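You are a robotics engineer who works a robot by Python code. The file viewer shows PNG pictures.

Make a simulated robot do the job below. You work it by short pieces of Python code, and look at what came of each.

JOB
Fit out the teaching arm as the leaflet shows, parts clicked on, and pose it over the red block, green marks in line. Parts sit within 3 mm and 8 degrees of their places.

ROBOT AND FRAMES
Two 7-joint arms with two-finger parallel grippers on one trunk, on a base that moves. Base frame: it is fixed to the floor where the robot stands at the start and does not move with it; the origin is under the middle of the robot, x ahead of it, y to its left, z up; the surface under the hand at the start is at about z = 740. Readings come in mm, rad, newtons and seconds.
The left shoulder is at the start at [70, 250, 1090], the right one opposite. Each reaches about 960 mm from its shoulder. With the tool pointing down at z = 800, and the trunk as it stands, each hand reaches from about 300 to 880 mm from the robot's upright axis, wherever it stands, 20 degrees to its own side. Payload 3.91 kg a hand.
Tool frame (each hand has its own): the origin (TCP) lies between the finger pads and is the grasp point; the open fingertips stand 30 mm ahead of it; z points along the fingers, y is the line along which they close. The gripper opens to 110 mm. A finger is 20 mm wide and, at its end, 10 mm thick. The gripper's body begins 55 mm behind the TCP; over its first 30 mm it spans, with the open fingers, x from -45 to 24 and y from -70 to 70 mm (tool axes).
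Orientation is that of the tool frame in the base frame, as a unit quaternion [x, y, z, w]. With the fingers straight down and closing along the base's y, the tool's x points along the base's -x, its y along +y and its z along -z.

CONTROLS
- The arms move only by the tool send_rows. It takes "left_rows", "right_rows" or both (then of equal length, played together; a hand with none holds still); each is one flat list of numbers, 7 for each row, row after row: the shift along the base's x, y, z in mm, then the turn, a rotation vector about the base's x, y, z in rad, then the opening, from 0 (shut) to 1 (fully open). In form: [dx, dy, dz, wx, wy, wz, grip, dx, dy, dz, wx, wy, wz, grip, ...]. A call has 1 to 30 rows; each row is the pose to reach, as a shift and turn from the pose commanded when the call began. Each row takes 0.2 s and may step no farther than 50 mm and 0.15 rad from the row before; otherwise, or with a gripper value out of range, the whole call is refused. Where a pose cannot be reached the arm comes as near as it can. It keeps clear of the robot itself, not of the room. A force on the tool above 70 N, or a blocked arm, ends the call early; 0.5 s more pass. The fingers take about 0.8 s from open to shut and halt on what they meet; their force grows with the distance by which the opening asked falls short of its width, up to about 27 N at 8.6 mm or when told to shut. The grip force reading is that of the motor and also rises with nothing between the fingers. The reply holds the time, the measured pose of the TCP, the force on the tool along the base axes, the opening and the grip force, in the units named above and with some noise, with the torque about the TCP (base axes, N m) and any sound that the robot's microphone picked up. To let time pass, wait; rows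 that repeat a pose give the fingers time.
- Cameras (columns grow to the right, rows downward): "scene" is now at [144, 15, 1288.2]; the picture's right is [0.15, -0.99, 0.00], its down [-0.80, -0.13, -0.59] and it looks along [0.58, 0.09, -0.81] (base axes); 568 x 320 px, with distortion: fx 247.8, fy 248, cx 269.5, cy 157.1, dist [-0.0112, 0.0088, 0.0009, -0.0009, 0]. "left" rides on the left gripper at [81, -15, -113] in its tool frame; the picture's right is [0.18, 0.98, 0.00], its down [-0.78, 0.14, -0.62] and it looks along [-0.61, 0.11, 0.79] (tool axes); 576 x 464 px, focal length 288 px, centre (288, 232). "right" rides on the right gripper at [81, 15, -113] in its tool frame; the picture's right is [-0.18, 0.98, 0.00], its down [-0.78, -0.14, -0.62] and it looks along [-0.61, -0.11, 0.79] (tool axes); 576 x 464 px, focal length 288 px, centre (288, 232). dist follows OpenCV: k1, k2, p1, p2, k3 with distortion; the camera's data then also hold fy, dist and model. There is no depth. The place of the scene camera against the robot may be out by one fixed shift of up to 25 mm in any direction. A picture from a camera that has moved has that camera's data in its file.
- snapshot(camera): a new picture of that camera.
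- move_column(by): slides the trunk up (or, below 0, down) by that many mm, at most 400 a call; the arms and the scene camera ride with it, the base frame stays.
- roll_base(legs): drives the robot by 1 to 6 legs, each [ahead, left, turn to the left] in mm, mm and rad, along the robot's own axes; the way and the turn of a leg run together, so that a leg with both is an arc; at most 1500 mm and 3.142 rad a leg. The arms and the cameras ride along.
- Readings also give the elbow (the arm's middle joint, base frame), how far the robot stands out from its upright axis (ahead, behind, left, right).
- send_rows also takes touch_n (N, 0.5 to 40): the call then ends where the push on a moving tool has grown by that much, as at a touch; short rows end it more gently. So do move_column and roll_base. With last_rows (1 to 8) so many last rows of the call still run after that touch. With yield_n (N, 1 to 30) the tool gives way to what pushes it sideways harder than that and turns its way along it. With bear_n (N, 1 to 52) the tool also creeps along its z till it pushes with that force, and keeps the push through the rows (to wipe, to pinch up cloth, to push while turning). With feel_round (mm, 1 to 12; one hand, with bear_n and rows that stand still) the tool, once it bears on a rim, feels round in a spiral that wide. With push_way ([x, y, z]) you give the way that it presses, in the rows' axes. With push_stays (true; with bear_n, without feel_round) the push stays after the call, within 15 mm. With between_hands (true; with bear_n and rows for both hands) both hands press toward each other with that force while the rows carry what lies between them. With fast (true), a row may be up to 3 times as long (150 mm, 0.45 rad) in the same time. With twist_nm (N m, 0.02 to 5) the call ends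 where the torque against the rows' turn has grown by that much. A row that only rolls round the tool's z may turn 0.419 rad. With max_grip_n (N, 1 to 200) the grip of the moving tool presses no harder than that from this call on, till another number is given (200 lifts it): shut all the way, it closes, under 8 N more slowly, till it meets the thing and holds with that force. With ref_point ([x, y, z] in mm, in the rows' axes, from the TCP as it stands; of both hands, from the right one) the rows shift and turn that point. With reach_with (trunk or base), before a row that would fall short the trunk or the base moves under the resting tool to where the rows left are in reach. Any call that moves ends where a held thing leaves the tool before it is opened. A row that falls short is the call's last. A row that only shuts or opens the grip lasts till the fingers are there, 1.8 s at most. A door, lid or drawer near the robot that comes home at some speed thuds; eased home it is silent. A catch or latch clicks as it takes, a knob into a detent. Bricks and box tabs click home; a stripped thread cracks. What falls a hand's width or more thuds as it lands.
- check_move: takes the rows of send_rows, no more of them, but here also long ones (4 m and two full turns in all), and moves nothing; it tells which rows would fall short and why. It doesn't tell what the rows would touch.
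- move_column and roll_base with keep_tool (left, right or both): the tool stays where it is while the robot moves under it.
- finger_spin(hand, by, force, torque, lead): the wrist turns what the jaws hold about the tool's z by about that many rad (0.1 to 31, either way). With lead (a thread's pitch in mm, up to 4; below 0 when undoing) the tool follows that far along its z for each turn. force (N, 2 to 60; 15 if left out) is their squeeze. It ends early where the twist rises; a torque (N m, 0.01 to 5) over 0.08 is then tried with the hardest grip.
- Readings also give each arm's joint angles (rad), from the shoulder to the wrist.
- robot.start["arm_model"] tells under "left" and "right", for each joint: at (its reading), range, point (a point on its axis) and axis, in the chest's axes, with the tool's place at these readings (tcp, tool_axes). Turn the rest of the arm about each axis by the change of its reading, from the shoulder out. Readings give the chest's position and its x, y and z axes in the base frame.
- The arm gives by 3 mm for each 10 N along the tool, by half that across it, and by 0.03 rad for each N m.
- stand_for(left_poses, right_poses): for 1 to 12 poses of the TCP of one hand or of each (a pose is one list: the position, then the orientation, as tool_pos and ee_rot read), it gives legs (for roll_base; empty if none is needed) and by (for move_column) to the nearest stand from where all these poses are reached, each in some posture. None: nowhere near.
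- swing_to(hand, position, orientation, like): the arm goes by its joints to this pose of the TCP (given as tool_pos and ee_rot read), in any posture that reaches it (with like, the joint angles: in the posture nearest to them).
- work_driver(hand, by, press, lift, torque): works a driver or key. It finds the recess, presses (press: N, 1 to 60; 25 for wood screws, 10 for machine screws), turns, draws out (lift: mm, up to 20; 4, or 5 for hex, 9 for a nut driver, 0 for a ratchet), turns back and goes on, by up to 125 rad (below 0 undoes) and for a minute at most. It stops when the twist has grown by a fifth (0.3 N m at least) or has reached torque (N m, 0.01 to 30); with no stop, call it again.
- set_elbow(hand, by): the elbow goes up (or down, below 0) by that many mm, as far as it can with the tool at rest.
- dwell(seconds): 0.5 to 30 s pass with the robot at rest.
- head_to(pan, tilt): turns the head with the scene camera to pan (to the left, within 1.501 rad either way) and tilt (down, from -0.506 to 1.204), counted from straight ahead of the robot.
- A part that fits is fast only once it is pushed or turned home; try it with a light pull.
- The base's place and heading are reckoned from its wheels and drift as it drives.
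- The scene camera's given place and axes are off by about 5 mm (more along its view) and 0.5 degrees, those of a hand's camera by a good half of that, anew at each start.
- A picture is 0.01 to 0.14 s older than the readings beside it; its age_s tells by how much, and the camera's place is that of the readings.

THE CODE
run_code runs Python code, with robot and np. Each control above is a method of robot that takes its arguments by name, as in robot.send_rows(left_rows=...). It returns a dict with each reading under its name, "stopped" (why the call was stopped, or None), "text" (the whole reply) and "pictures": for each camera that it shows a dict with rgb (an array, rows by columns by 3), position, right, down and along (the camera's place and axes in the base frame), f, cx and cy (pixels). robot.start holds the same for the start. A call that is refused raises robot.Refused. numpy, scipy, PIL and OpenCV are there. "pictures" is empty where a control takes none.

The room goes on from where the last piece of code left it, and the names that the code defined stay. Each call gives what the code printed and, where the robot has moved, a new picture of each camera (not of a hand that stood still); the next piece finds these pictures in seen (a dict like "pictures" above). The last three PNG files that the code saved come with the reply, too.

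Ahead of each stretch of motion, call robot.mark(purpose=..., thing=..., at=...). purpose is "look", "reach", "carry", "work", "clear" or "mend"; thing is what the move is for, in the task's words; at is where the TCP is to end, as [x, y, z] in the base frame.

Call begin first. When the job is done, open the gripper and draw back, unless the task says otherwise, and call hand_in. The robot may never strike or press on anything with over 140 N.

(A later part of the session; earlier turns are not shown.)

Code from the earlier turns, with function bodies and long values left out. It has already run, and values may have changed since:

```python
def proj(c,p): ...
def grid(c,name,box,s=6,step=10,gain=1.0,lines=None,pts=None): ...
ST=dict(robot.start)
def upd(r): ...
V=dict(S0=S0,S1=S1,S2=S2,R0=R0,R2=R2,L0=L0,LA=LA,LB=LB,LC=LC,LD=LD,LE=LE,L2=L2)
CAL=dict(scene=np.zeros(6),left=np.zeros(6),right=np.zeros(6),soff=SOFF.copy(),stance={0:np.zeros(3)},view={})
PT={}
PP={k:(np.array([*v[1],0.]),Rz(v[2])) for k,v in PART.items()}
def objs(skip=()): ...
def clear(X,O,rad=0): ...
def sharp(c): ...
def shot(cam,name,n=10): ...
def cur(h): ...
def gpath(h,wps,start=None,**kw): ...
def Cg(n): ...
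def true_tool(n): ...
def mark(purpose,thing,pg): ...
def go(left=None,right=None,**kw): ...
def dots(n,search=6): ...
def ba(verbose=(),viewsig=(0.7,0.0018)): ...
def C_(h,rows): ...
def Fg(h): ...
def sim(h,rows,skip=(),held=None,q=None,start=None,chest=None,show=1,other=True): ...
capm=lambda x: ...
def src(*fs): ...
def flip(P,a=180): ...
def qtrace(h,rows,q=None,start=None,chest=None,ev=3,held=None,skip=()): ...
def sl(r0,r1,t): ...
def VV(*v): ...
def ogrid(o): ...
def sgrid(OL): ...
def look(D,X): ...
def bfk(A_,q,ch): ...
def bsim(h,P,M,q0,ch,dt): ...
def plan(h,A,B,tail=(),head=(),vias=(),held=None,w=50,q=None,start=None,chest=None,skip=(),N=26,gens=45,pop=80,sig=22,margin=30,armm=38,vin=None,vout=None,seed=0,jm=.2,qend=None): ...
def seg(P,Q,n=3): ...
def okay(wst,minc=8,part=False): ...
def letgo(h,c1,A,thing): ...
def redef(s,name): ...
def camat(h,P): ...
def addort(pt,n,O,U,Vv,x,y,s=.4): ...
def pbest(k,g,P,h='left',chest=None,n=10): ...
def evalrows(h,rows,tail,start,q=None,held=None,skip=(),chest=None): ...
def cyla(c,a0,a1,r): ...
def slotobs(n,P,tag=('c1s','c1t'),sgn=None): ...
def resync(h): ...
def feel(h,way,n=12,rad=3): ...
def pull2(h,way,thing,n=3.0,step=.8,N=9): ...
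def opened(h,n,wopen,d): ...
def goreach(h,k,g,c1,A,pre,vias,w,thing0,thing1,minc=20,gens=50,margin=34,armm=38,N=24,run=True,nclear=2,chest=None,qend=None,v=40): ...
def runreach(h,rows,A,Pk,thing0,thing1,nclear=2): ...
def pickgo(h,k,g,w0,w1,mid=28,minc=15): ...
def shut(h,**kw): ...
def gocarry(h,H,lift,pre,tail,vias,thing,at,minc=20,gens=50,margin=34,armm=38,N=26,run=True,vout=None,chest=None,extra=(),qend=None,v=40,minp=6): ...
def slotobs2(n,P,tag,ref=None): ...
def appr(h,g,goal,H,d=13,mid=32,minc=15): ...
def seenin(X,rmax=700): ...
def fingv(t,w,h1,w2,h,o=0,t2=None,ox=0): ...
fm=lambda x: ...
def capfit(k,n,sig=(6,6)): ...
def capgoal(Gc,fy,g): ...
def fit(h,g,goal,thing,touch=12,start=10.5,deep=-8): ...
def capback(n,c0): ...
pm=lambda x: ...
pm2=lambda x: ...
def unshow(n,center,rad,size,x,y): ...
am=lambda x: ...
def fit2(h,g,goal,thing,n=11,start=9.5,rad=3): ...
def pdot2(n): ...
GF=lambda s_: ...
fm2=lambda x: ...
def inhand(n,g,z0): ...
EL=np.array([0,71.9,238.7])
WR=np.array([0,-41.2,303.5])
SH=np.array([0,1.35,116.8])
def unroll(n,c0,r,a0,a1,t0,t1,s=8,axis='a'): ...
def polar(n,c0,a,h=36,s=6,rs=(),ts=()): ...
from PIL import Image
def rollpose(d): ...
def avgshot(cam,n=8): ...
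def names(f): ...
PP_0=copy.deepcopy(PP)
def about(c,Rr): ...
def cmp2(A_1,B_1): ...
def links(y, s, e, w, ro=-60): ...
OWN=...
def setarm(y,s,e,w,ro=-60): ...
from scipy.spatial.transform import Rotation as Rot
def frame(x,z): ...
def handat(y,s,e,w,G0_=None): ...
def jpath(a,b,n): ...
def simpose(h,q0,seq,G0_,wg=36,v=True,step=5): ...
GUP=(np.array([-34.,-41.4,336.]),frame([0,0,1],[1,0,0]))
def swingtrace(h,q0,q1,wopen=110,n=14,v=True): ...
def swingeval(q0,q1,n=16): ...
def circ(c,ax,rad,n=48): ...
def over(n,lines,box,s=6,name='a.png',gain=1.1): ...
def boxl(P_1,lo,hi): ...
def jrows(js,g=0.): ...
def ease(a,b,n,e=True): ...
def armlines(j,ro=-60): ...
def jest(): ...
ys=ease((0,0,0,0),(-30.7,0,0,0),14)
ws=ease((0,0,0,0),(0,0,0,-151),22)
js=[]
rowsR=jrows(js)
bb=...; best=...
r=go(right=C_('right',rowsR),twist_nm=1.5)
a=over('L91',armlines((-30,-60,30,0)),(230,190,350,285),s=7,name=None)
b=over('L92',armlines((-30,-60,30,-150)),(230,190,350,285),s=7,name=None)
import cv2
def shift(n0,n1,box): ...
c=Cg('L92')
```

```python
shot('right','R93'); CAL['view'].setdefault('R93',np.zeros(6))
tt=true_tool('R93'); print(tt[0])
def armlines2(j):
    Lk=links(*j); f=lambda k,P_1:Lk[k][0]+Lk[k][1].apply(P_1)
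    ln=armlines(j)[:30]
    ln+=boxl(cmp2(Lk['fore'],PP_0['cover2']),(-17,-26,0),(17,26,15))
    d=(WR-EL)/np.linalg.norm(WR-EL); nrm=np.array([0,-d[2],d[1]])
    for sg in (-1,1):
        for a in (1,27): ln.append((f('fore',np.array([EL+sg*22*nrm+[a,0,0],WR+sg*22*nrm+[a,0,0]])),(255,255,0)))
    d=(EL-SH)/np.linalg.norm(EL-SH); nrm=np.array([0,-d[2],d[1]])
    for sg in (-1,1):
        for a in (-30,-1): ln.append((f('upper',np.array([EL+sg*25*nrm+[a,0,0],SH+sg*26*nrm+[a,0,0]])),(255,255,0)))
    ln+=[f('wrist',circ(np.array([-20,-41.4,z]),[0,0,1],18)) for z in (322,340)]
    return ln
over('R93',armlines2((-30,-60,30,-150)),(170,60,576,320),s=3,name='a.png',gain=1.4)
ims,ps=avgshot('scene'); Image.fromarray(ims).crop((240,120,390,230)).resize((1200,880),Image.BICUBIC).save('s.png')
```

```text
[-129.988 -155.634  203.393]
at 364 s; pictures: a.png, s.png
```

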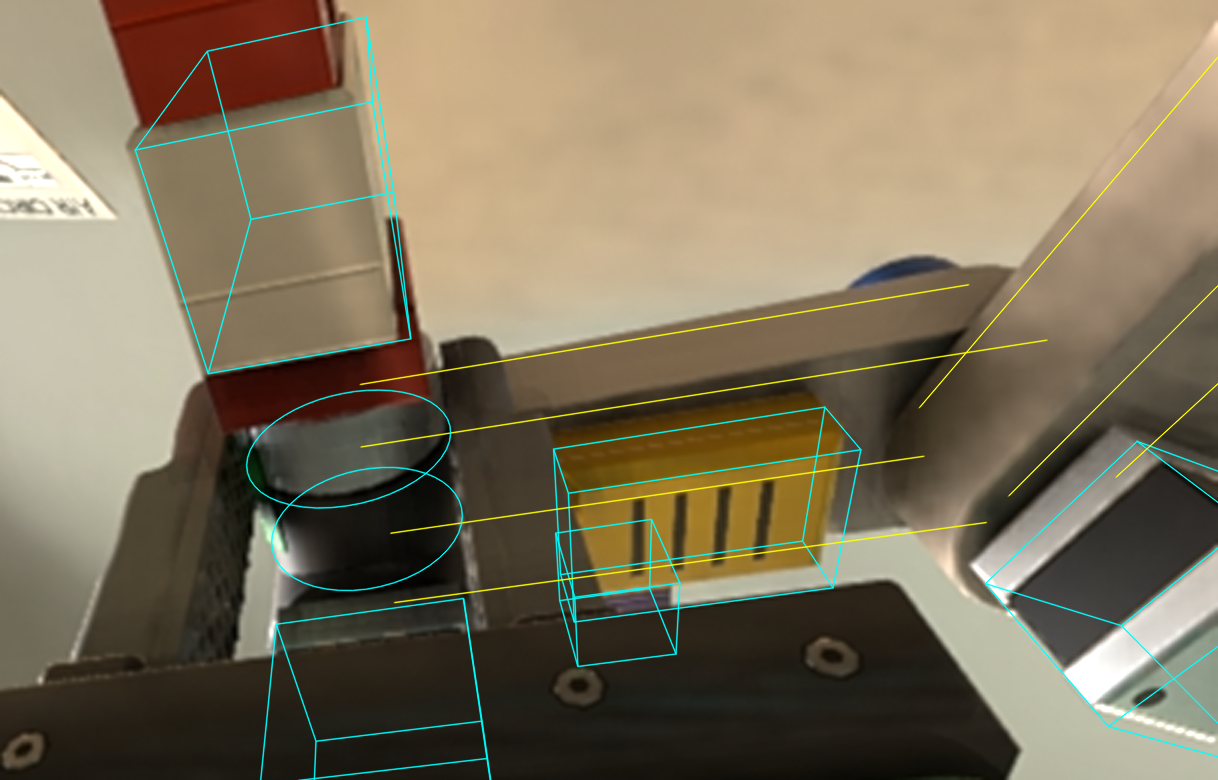

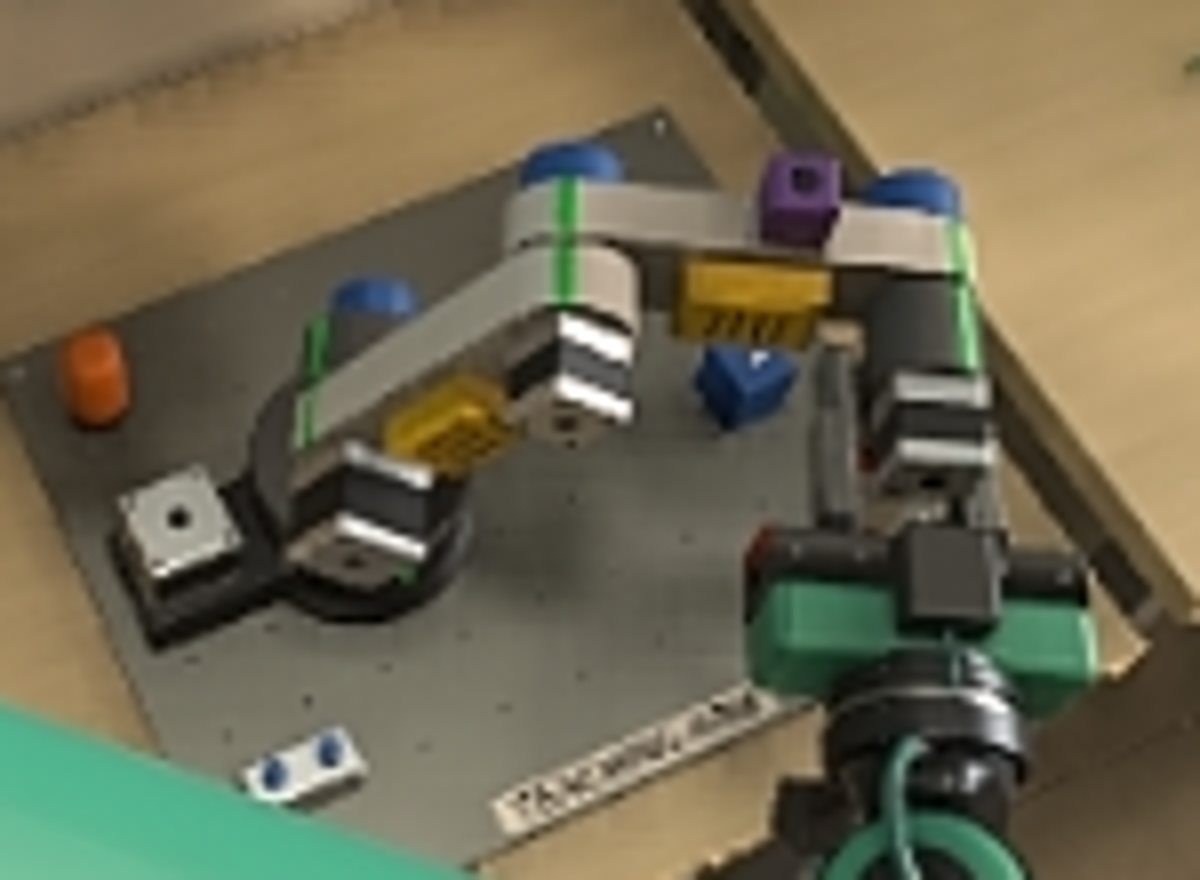

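```python
print({k:np.round(v,1) for k,v in PT.items() if k[:2] in ('c2','es','ep','wp','wb','pd')})
grid(sharp(Cg('R93')),'a.png',(350,180,460,270),s=10,step=10,gain=1.6)
a=over('R87',[],(190,0,330,280),s=4,name=None,gain=1.1); b=over('R93',[],(190,0,330,280),s=4,name=None,gain=1.7)
Image.fromarray(np.hstack([a,b])).save('b.png')
```

```text
{'wp0': array([ 347.4, -219.7, 1054.7]), 'wp1': array([ 347.7, -219.9, 1034.9]), 'wp2': array([ 341.1, -238.9, 1034.7]), 'wp3': array([ 336.6, -226.8, 1044.8]), 'es': array([ 383.6, -123.3,  979.7]), 'ep0': array([ 395.7, -113. ,  983.2]), 'ep1': array([ 389.9, -129.3,  993.2]), 'ep2': array([ 387.1, -139.1,  975.9]), 'c2s0': array([ 379.7, -199.1, 1010.4]), 'c2t0': array([ 382.7, -189.6, 1027.4]), 'c2s1': array([ 381.9, -192.4, 1006.3]), 'c2t1': array([ 384.9, -183. , 1023.4]), 'c2s2': array([ 384.1, -185.8, 1002.3]), 'c2t2': array([ 387.1, -176.4, 1019.4]), 'c2s3': array([ 386.4, -179.2,  998.3]), 'c2t3': array([ 389.3, -169.7, 1015.4]), 'wbs': array([ 417.3, -253.5, 1043.3]), 'pdot': array([ 613.4, -164.2,  765.8]), 'pdot2': array([ 418.1, -178.3, 1065.8])}
at 364 s; pictures: a.png, b.png
```

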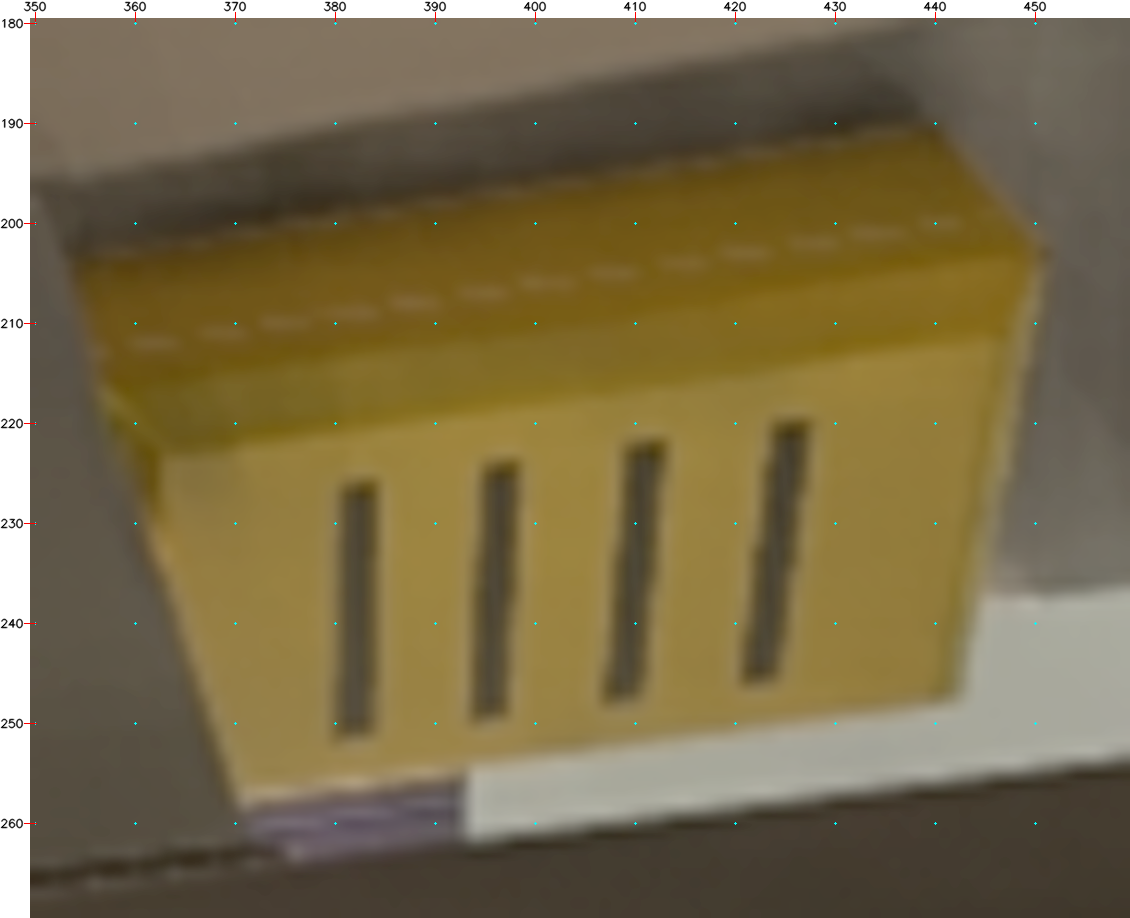

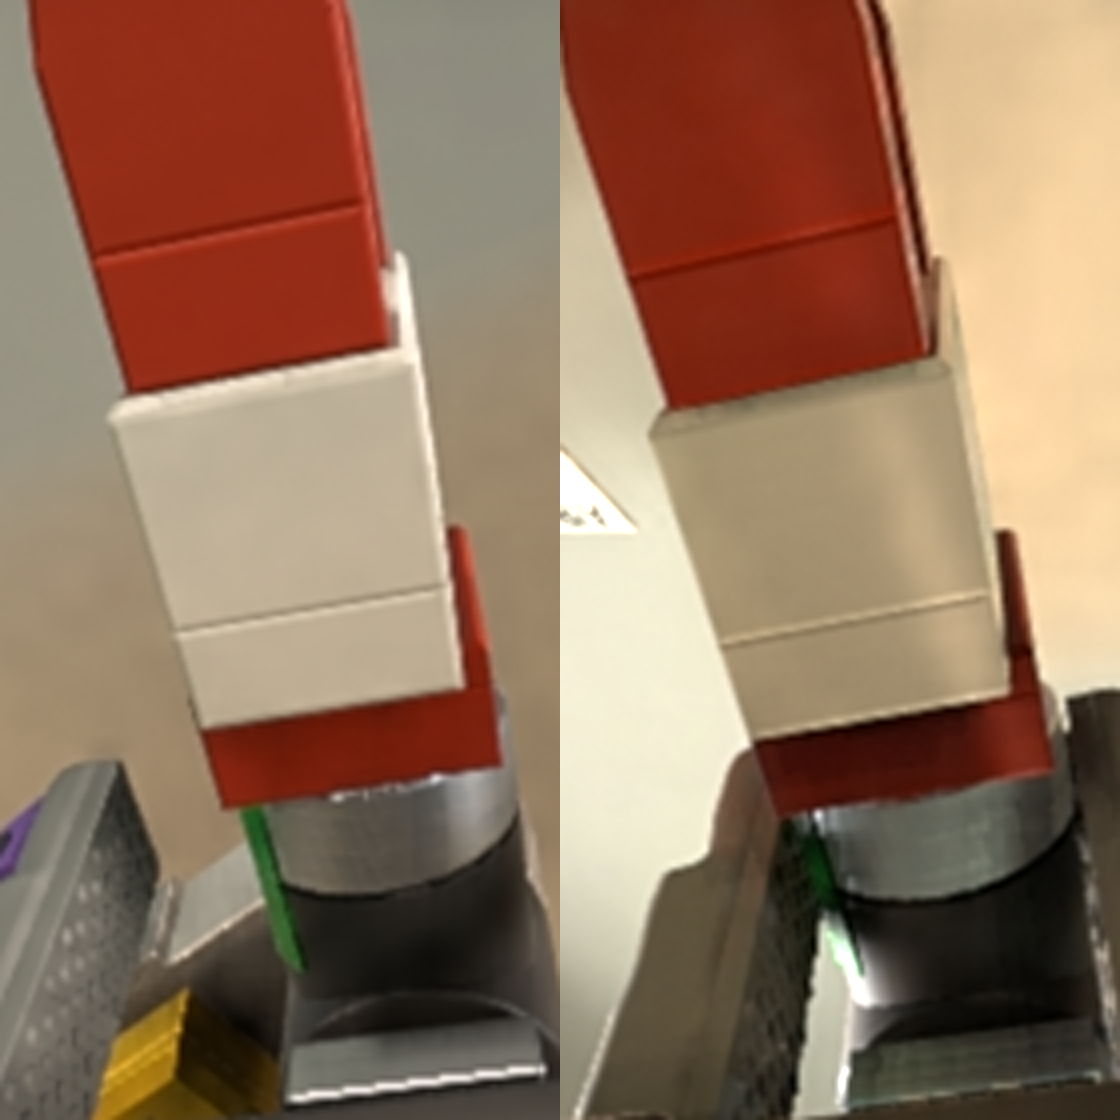

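```python
def backp(n,uv,ztool):
    c=Cg(n); tt=true_tool(n)
    d=np.array(c['along'])+np.array(c['right'])*(uv[0]-c['cx'])/c['f']+np.array(c['down'])*(uv[1]-c['cy'])/c['f']
    o=tt[1].inv().apply(np.array(c['position'])-tt[0]); d=tt[1].inv().apply(d)
    return o+d*(ztool-o[2])/d[2]
# cover face at a=-17 -> tool z = 17
s_=[(382.4,225.8),(396.7,223.8),(411.1,221.7),(425.6,219.8)]; t_=[(381.9,251.7),(395.6,249.8),(408.9,248.0),(422.4,246.1)]
Ps_=np.array([backp('R93',u,17) for u in s_]); Pt_=np.array([backp('R93',u,17) for u in t_])
print(np.round(Ps_,2)); print(np.round(Pt_,2))
def ang(v): return np.degrees(np.arctan2(v[1],v[0]))
print('row dir',ang(Ps_[3]-Ps_[0]),ang(Pt_[3]-Pt_[0]),'slot dir',ang((Ps_-Pt_).mean(0)))
cc=(Ps_.mean(0)+Pt_.mean(0))/2; print('cover centre',cc)
def px(x,y,right=False): return (190+((x-560 if right else x)+0.5)/4-0.5,(y+0.5)/4-0.5)
for n,R_1,pts in (('R87',False,dict(fl=(97,260),fr=(363,202),wl=(176,636),wr=(446,585),bl=(201,728),br=(463,687),al=(224,807),ar=(500,765))),('R93',True,dict(fl=(631,277),fr=(894,216),wl=(720,644),wr=(988,594),bl=(752,742),br=(1008,693),al=(779,816),ar=(1052,770)))):
    zt=dict(f=-13.5,w=-15,b=-15,a=-4)
    Q={k:backp(n,px(*u,R_1),zt[k[0]]) for k,u in pts.items()}
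    mid={k:(Q[k+'l']+Q[k+'r'])/2 for k in 'fwba'}
    print(n,{k:np.round(v[:2],2) for k,v in mid.items()},'axis',ang(mid['f']-mid['a']),'cross',[round(ang(Q[k+'r']-Q[k+'l']),1) for k in 'fwba'])
```

```text
[[-21.93  51.46  17.  ]
 [-21.91  59.27  17.  ]
 [-21.84  67.06  17.  ]
 [-21.91  74.82  17.  ]]
[[-41.65  51.6   17.  ]
 [-41.53  59.63  17.  ]
 [-41.46  67.36  17.  ]
 [-41.33  75.11  17.  ]]
row dir 89.94324537710678 89.24081202580555 slot dir -0.7966709742233934
cover centre [-31.696  63.29   17.   ]
R87 {'f': array([72.91,  2.15]), 'w': array([43.81,  1.84]), 'b': array([34.26,  1.74]), 'a': array([19.1 ,  1.35])} axis 0.8463187526019899 cross [np.float64(89.6), np.float64(89.0), np.float64(90.4), np.float64(90.2)]
R93 {'f': array([72.3 , -0.14]), 'w': array([43.31,  0.19]), 'b': array([33.44,  0.39]), 'a': array([18.35,  0.46])} axis -0.6437169229173891 cross [np.float64(88.9), np.float64(89.1), np.float64(88.2), np.float64(89.1)]
at 364 s; pictures: none, as the robot has not moved
```

```python
js=[(-30.15,-59.9,29.9,-151.4),(-30.1,-59.9,29.6,-151.7)]
r=go(right=C_('right',jrows(js)))
print(r['stopped'],Fg('right'),r.get('heard'))
shot('right','R94'); CAL['view'].setdefault('R94',np.zeros(6))
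for nm,box in (('slots',(372,214,436,256)),('white',(205,60,310,190)),('finger',(195,10,290,100)),('elbowmotor',(490,200,570,300))):
    print(nm,shift('R93','R94',box))
```

```text
right G [-130.8 -154.6  205.1] -cmd [-1.4  0.2 -0.2] drot [-3.  9.  5.] F [-3.1  1.6 -2.3] T [-0.28  0.44  0.15] grip 35.8 26.6 t 365.0 
   q [ 0.14  0.44 -1.01  1.56 -1.56 -0.71  2.05] elb [-645.  -98.  328.] chest [-448.6  280.3  693.9]
None [-3.143  1.626 -2.3  ] None
slots (0.986, array([ 0.11, -1.4 ]))
white (0.994, array([-0.03,  0.17]))
finger (0.996, array([-0.02,  0.24]))
elbowmotor (0.984, array([ 0.8 , -2.46]))
at 365 s; pictures: scene, right
```

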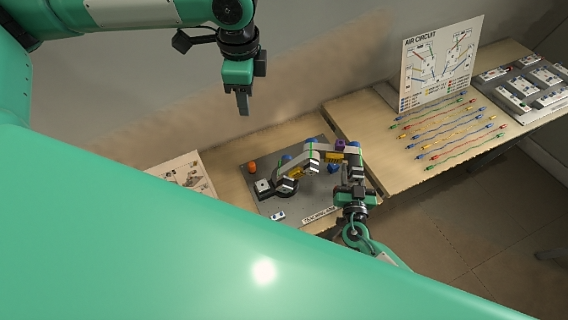

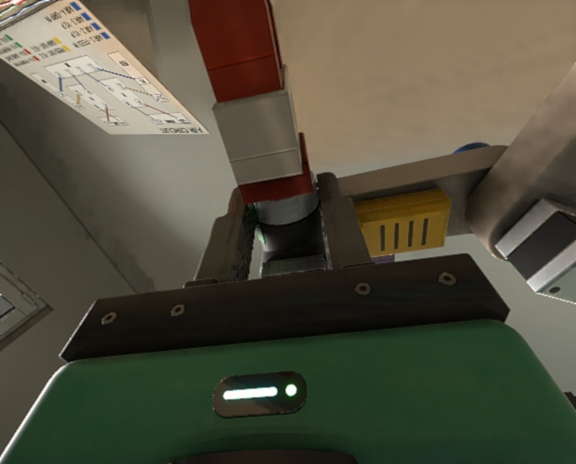

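```python
setarm(-30,-60,30,-150)
Hf=handat(-30.05,-59.9,29.6,-149.8,GUP)
zt=Hf[1].apply([0,0,1]); yt=np.cross([0,0,1],zt); print(zt,yt)
g48=48/110
def tilt(d): return Rot.from_rotvec(np.radians(d)*yt)*Hf[1]
print(tilt(30).apply([0,0,1]))
rel=[(Hf[0],Hf[1],0.),(Hf[0],Hf[1],0.),(Hf[0],Hf[1],g48)]
wps=[(Hf[0]-zt*30,Hf[1],g48),(Hf[0]-zt*62,Hf[1],g48),(Hf[0]-zt*95,tilt(4),0.55),(Hf[0]-zt*135+[0,0,2],tilt(20),0.8),(Hf[0]-zt*165+[0,0,6],tilt(34),1.0)]
back=gpath('right',wps,start=rel[-1],v=30)
for x in back: print(np.round(x[0],1),round(x[2],2),np.round(x[1].apply([0,0,1]),2))
q_,w_=sim('right',back,start=rel[-1])
cf=camat('right',back[-1][:2])
for nm,p in (('base mark',(-50,1,55)),('red',(-118,-162,49)),('ftip',(-117,-162,96)),('box',PP['box'][0]),('wrist',(-118,-162,238)),('elbow',(-60,-45,238))):
    print(nm,np.round(proj(cf,np.array(p,float))))
```

```text
[ 0.866 -0.501  0.   ] [ 0.501  0.866 -0.   ]
[ 0.75  -0.434 -0.5  ]
[-141.  -148.3  205.4] 0.44 [ 0.87 -0.5   0.  ]
[-163.8 -135.2  205.4] 0.44 [ 0.87 -0.5   0.  ]
[-186.6 -122.   205.4] 0.45 [ 0.87 -0.5  -0.01]
[-209.8 -108.5  205.4] 0.54 [ 0.86 -0.5  -0.06]
[-225.2  -99.6  205.7] 0.63 [ 0.85 -0.49 -0.16]
[-237.5  -92.5  206.5] 0.73 [ 0.83 -0.48 -0.26]
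[-249.2  -85.7  207.6] 0.82 [ 0.81 -0.47 -0.36]
[-260.7  -79.1  209.1] 0.91 [ 0.77 -0.44 -0.46]
[-268.8  -74.4  210.6] 0.97 [ 0.73 -0.43 -0.53]
[-272.5  -72.3  211.4] 1.0 [ 0.72 -0.42 -0.56]
Traceback (most recent call last):
  File "code254", line 12, in <module>
    q_,w_=sim('right',back,start=rel[-1])
          ~~~^^^^^^^^^^^^^^^^^^^^^^^^^^^^
  File "code64", line 9, in sim
    O=objs(tuple(skip)+((held[0],) if held else ()))
  File "code22", line 45, in objs
    O.update({k:[partobj(k)] for k in PP if k not in skip}); return O
                 ~~~~~~~^^^
  File "code22", line 23, in partobj
    return cyl(c,SZ[k][0]/2,SZ[k][2]/2,r) if k.startswith(('cap','beacon')) else box(c,SZ[k]/2,r)
                                                                                 ~~~^^^^^^^^^^^^^
TypeError: 'tuple' object is not callable
at 365 s; pictures: none, as the robot has not moved
```

```python
def box(c,h,r=None): return ('box',np.array(c,float),np.array(h,float),np.eye(3) if r is None else (r.as_matrix() if isinstance(r,Rot) else np.array(r)))
print(objs()['small2'])
q_,w_=sim('right',back,start=rel[-1])
cf=camat('right',back[-1][:2])
for nm,p in (('base mark',(-50,1,55)),('red',(-118,-162,49)),('ftip',(-117,-162,96)),('box',PP['box'][0]),('wrist',(-118,-162,238)),('elbow',(-60,-45,238))):
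    print(nm,np.round(proj(cf,np.array(p,float))))
```

```text
[('box', array([-150.009, -143.588,  237.884]), array([16., 16., 16.]), array([[-0.   , -0.5  , -0.866],
       [ 0.   , -0.866,  0.5  ],
       [-1.   ,  0.   , -0.   ]]))]
10 rows body 22.3 small2 @0 | fing 5.0 wrist @0 | arm 110.2 small2 @0 | own 104  @8 | joint 0.41 4 @9 | ik -0.0  @0 
   q [-0.06  0.69 -1.04  2.11 -0.62 -0.94  1.23] elbow [-755. -111.  376.]
base mark [464.  23.]
red [280.  67.]
ftip [287. 112.]
box [ 605. -177.]
wrist [306. 241.]
elbow [431. 225.]
at 365 s; pictures: none, as the robot has not moved
```

```python
mark('clear','wrist barrel of the teaching arm',back[-1][0])
r=go(right=C_('right',rel+back))
print(r['stopped'],Fg('right'),r.get('heard'))
shot('right','R95'); print(dots('R95')); ba(('R95',))
shot('left','L95'); CAL['view']['L95']=CAL['view']['L92'].copy(); print(dots('L95')); ba(('L95',))
im=np.clip(V['R95']['flt'][:290]*1.35,0,255).astype(np.uint8)[::-1,::-1]
Image.fromarray(im[:, 40:440]).resize((1600,1160),Image.BICUBIC).save('a.png')
ims,ps_=avgshot('scene'); Image.fromarray(ims).crop((240,120,390,230)).resize((1200,880),Image.BICUBIC).save('s.png')
```

```text
right G [-274.2  -75.1  210.6] -cmd [-1.6 -1.8 -0.6] drot [-6. -1. -2.] F [ 0.6  0.  -0.3] T [-0.03  0.01  0.03] grip 109.7 0.0 t 368.6 
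   q [-0.06  0.7  -1.04  2.11 -0.63 -0.94  1.23] elb [-760. -111.  380.] chest [-449.   280.3  693.4]
None [ 0.632  0.017 -0.3  ] None
(3, array([-1.3,  0.2]))
R95 3 rms 0.11 [ 0.6  0.  -0.3] [-0.   1.   0.7] sd [0.7 0.8 0.9]
(13, array([-0.,  0.]))
L95 13 rms 0.26 [-0.2 -0.1 -0.2] [ 0.4 -0.4  0.9] sd [0.8 0.8 0.8]
at 369 s; pictures: scene, right, a.png, s.png
```

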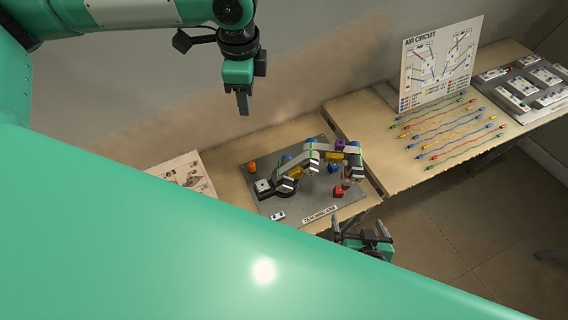

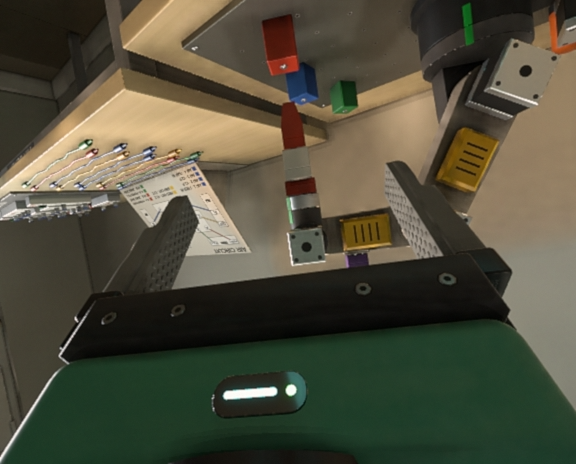

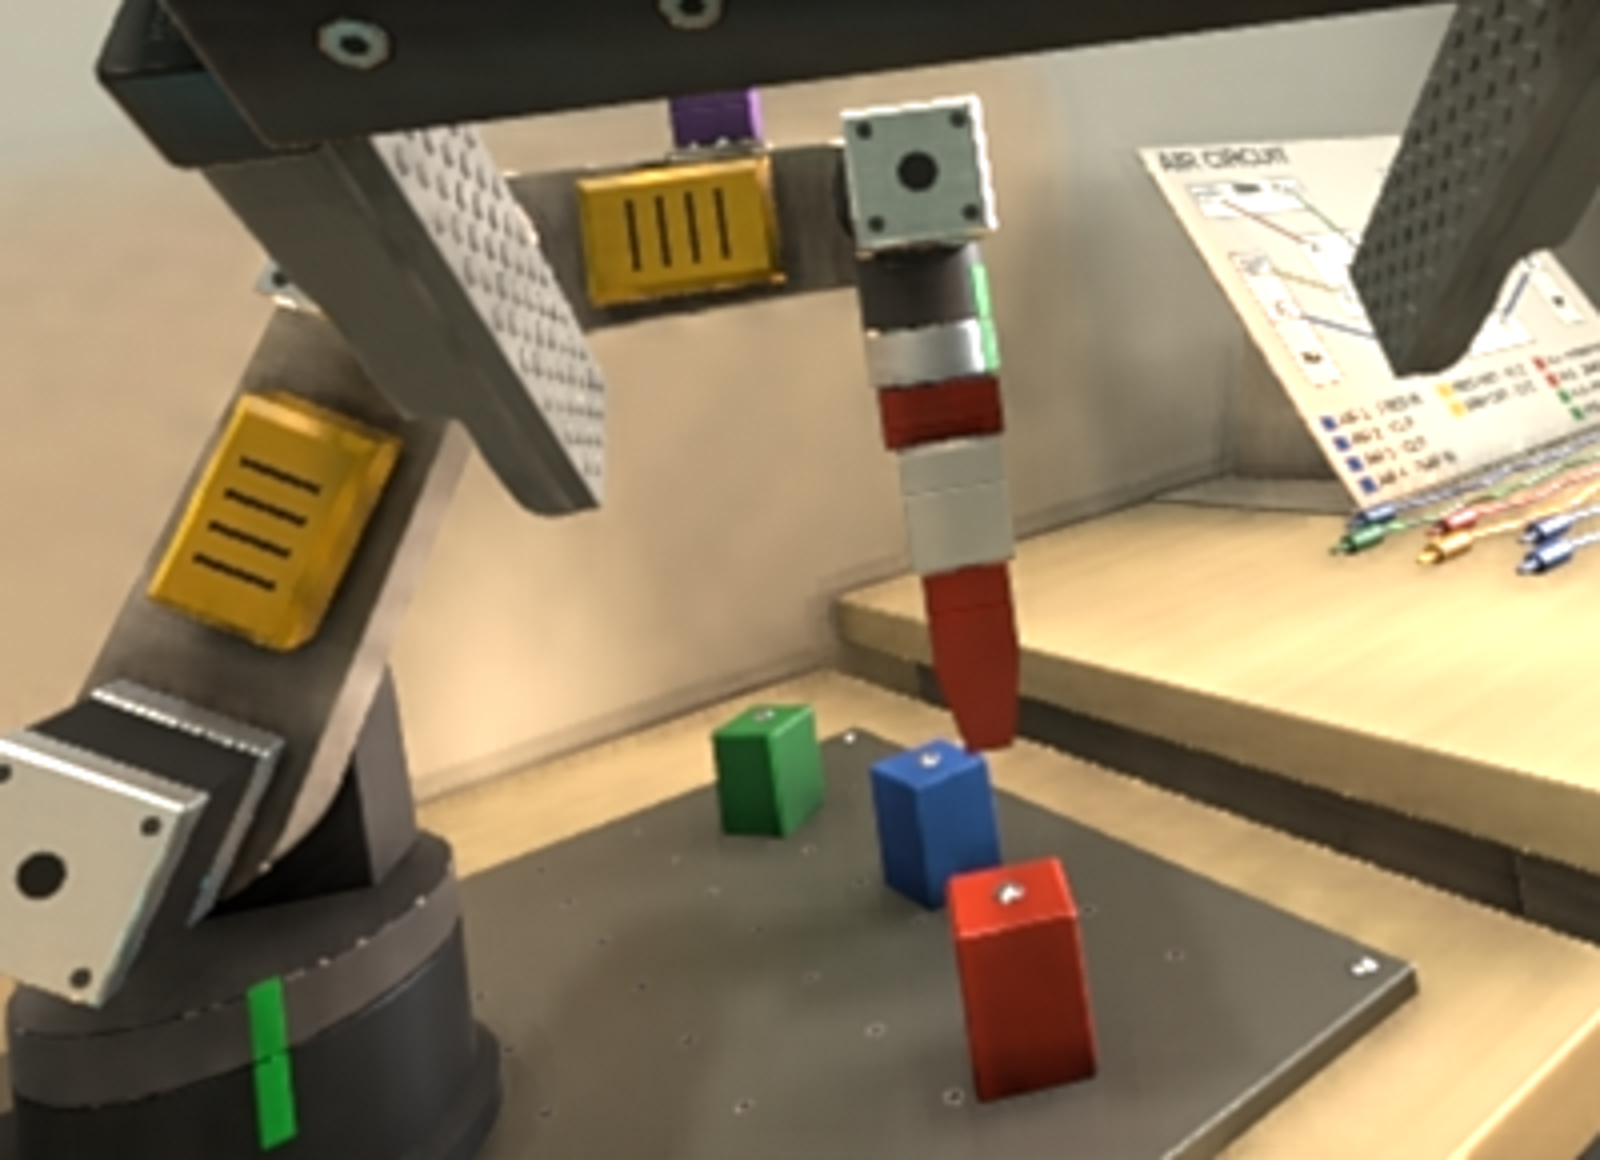

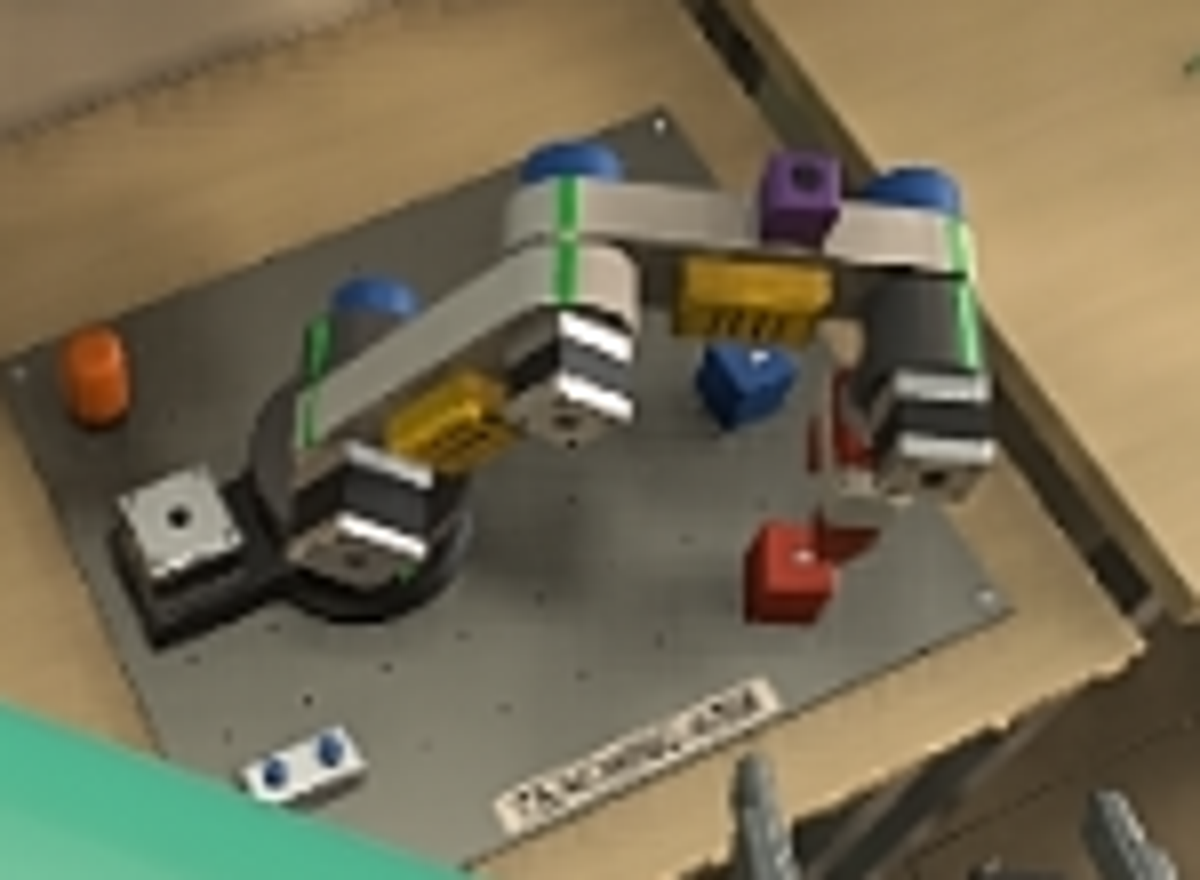

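```python
pL,rL,_=cur('left')
mark('clear','left hand opens, clear of the teaching arm',pL)
go(left=[(pL,rL,1.0)])
r=robot.dwell(seconds=6); upd(r); print(r.get('heard'),r['time_s'])
shot('right','R96'); print(dots('R96')); ba(('R96',))
for nm,bx in (('red block',(255,10,305,80)),('finger+white',(275,110,320,200)),('wrist motor',(285,222,330,268)),('cover2',(338,208,392,252)),('cover1',(438,125,500,195))):
    print(nm,shift('R95','R96',bx))
J=(-30,-60,30,-150); Lk=links(*J)
ln=armlines(J)[:24]+boxl(cmp2(Lk['fore'],PP_0['cover2']),(-17,-26,0),(17,26,15))+boxl(cmp2(Lk['upper'],PP_0['cover1']),(-17,-26,0),(17,26,15))+boxl(cmp2(Lk['flange'],PP_0['fing2']),(-6.5,-11.2,0),(6.5,11.2,44.5))
ln+=[(np.array([[-117.8,-162.4,z] for z in (49,240)]),(255,0,255))]
a_=over('R96',ln,(240,0,576,280),s=4,name=None,gain=1.3); Image.fromarray(a_[::-1,::-1].copy()).save('a.png')
shot('left','L96')
Image.fromarray(np.clip(V['L96']['flt'][10:290,170:410]*1.1,0,255).astype(np.uint8)).resize((960,1120),Image.BICUBIC).save('l.png')
```

```text
left G [ 14.5 110.1 508.2] -cmd [-1.7  0.3  0.5] drot [-3. -2.  1.] F [-1.   0.3  0.1] T [-0.02 -0.02  0.05] grip 110.2 0.0 t 369.4 
   q [ 1.44  0.92 -1.4   2.22  1.54 -1.67  0.01] elb [171. 444. 661.] chest [-449.   280.4  693.4]
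None 375.4
(4, array([-1.2,  0.3]))
R96 4 rms 0.15 [ 0.5 -0.  -0.5] [-0.   1.   0.7] sd [0.7 0.8 0.9]
red block (0.992, array([-0.24, -0.21]))
finger+white (0.997, array([-0.08, -0.13]))
wrist motor (0.991, array([-0.05, -0.11]))
cover2 (0.988, array([-0.06, -0.17]))
cover1 (0.994, array([-0.03, -0.23]))
at 375 s; pictures: scene, left, a.png, l.png
```

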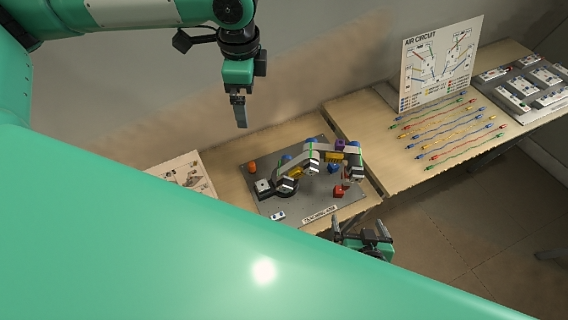

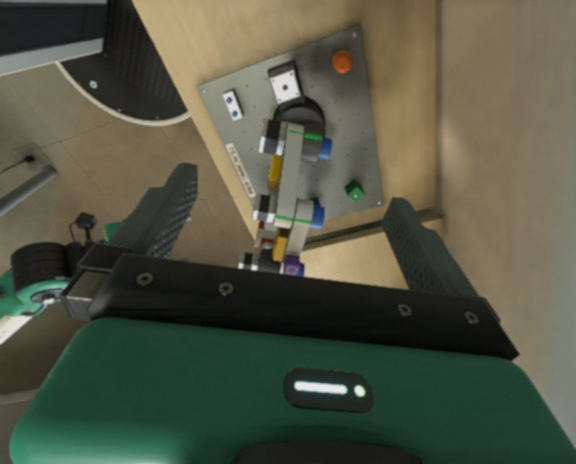

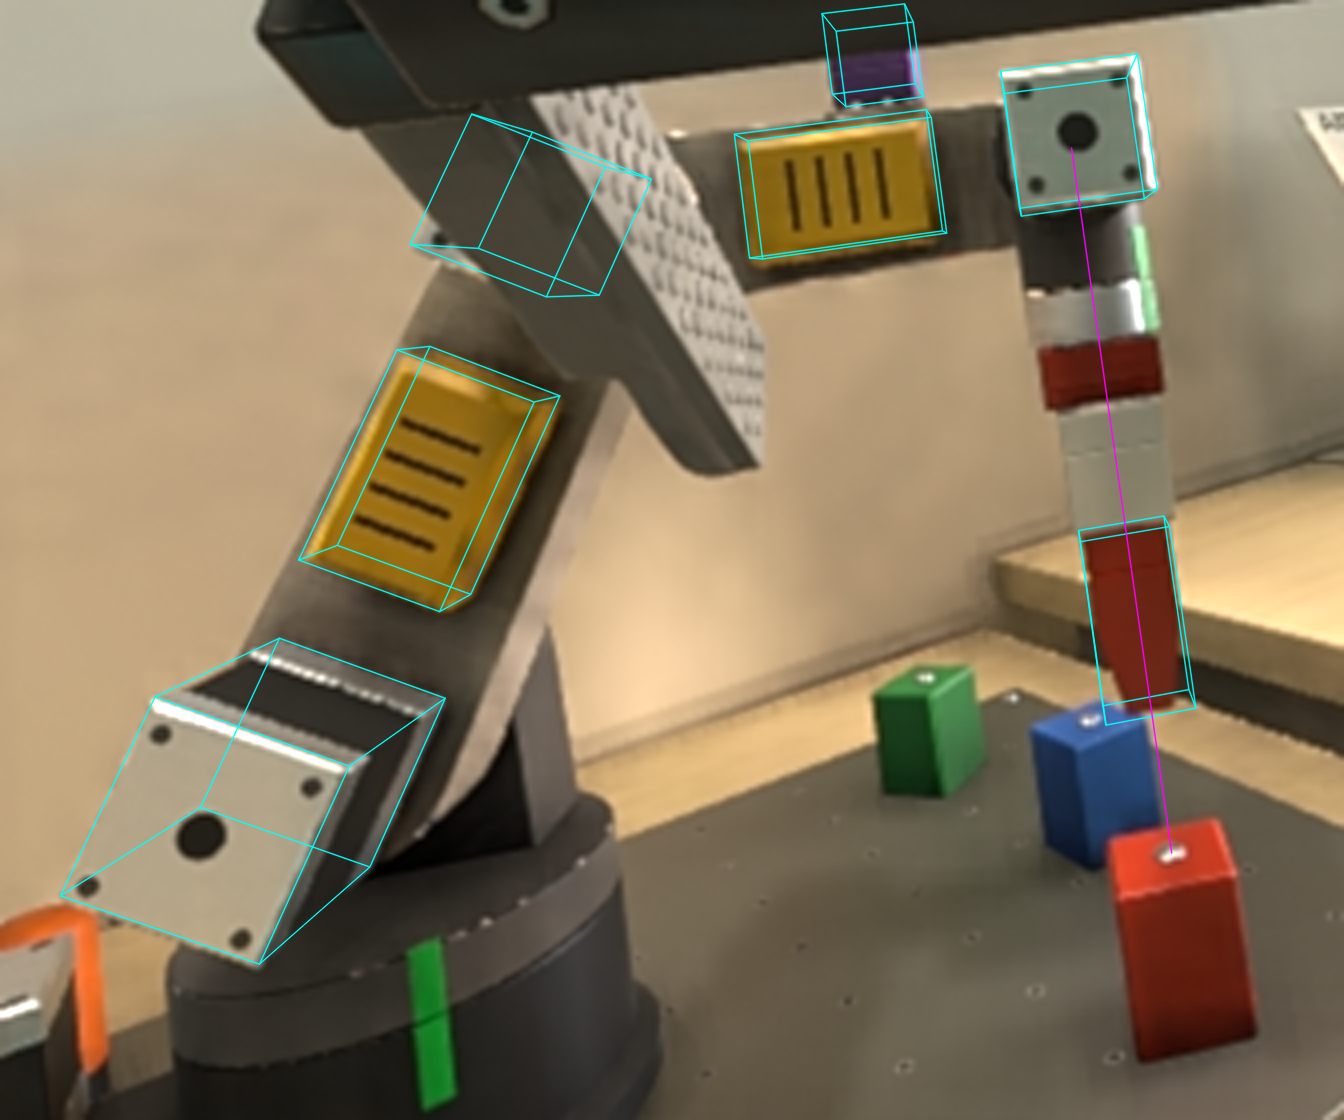

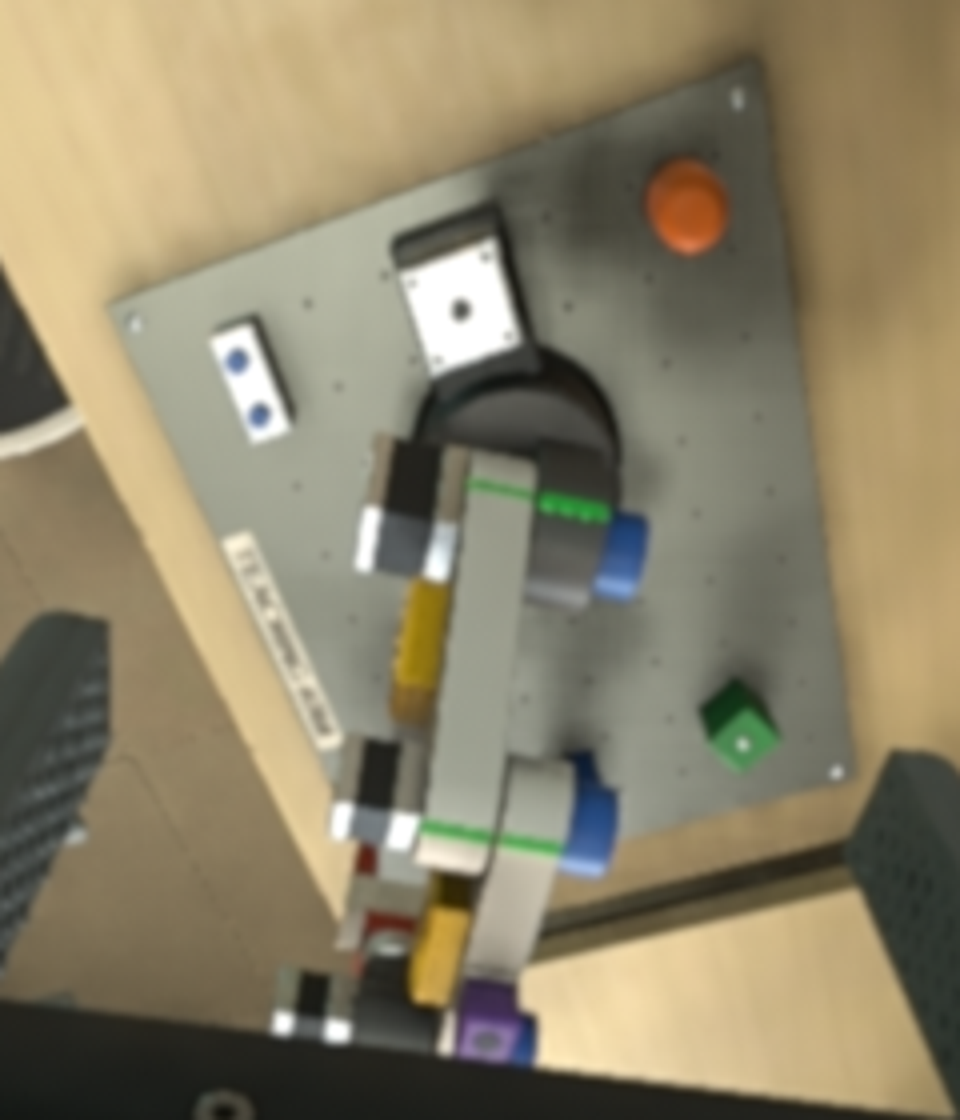

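Request:
hand_in()

```text
Handed in.
```

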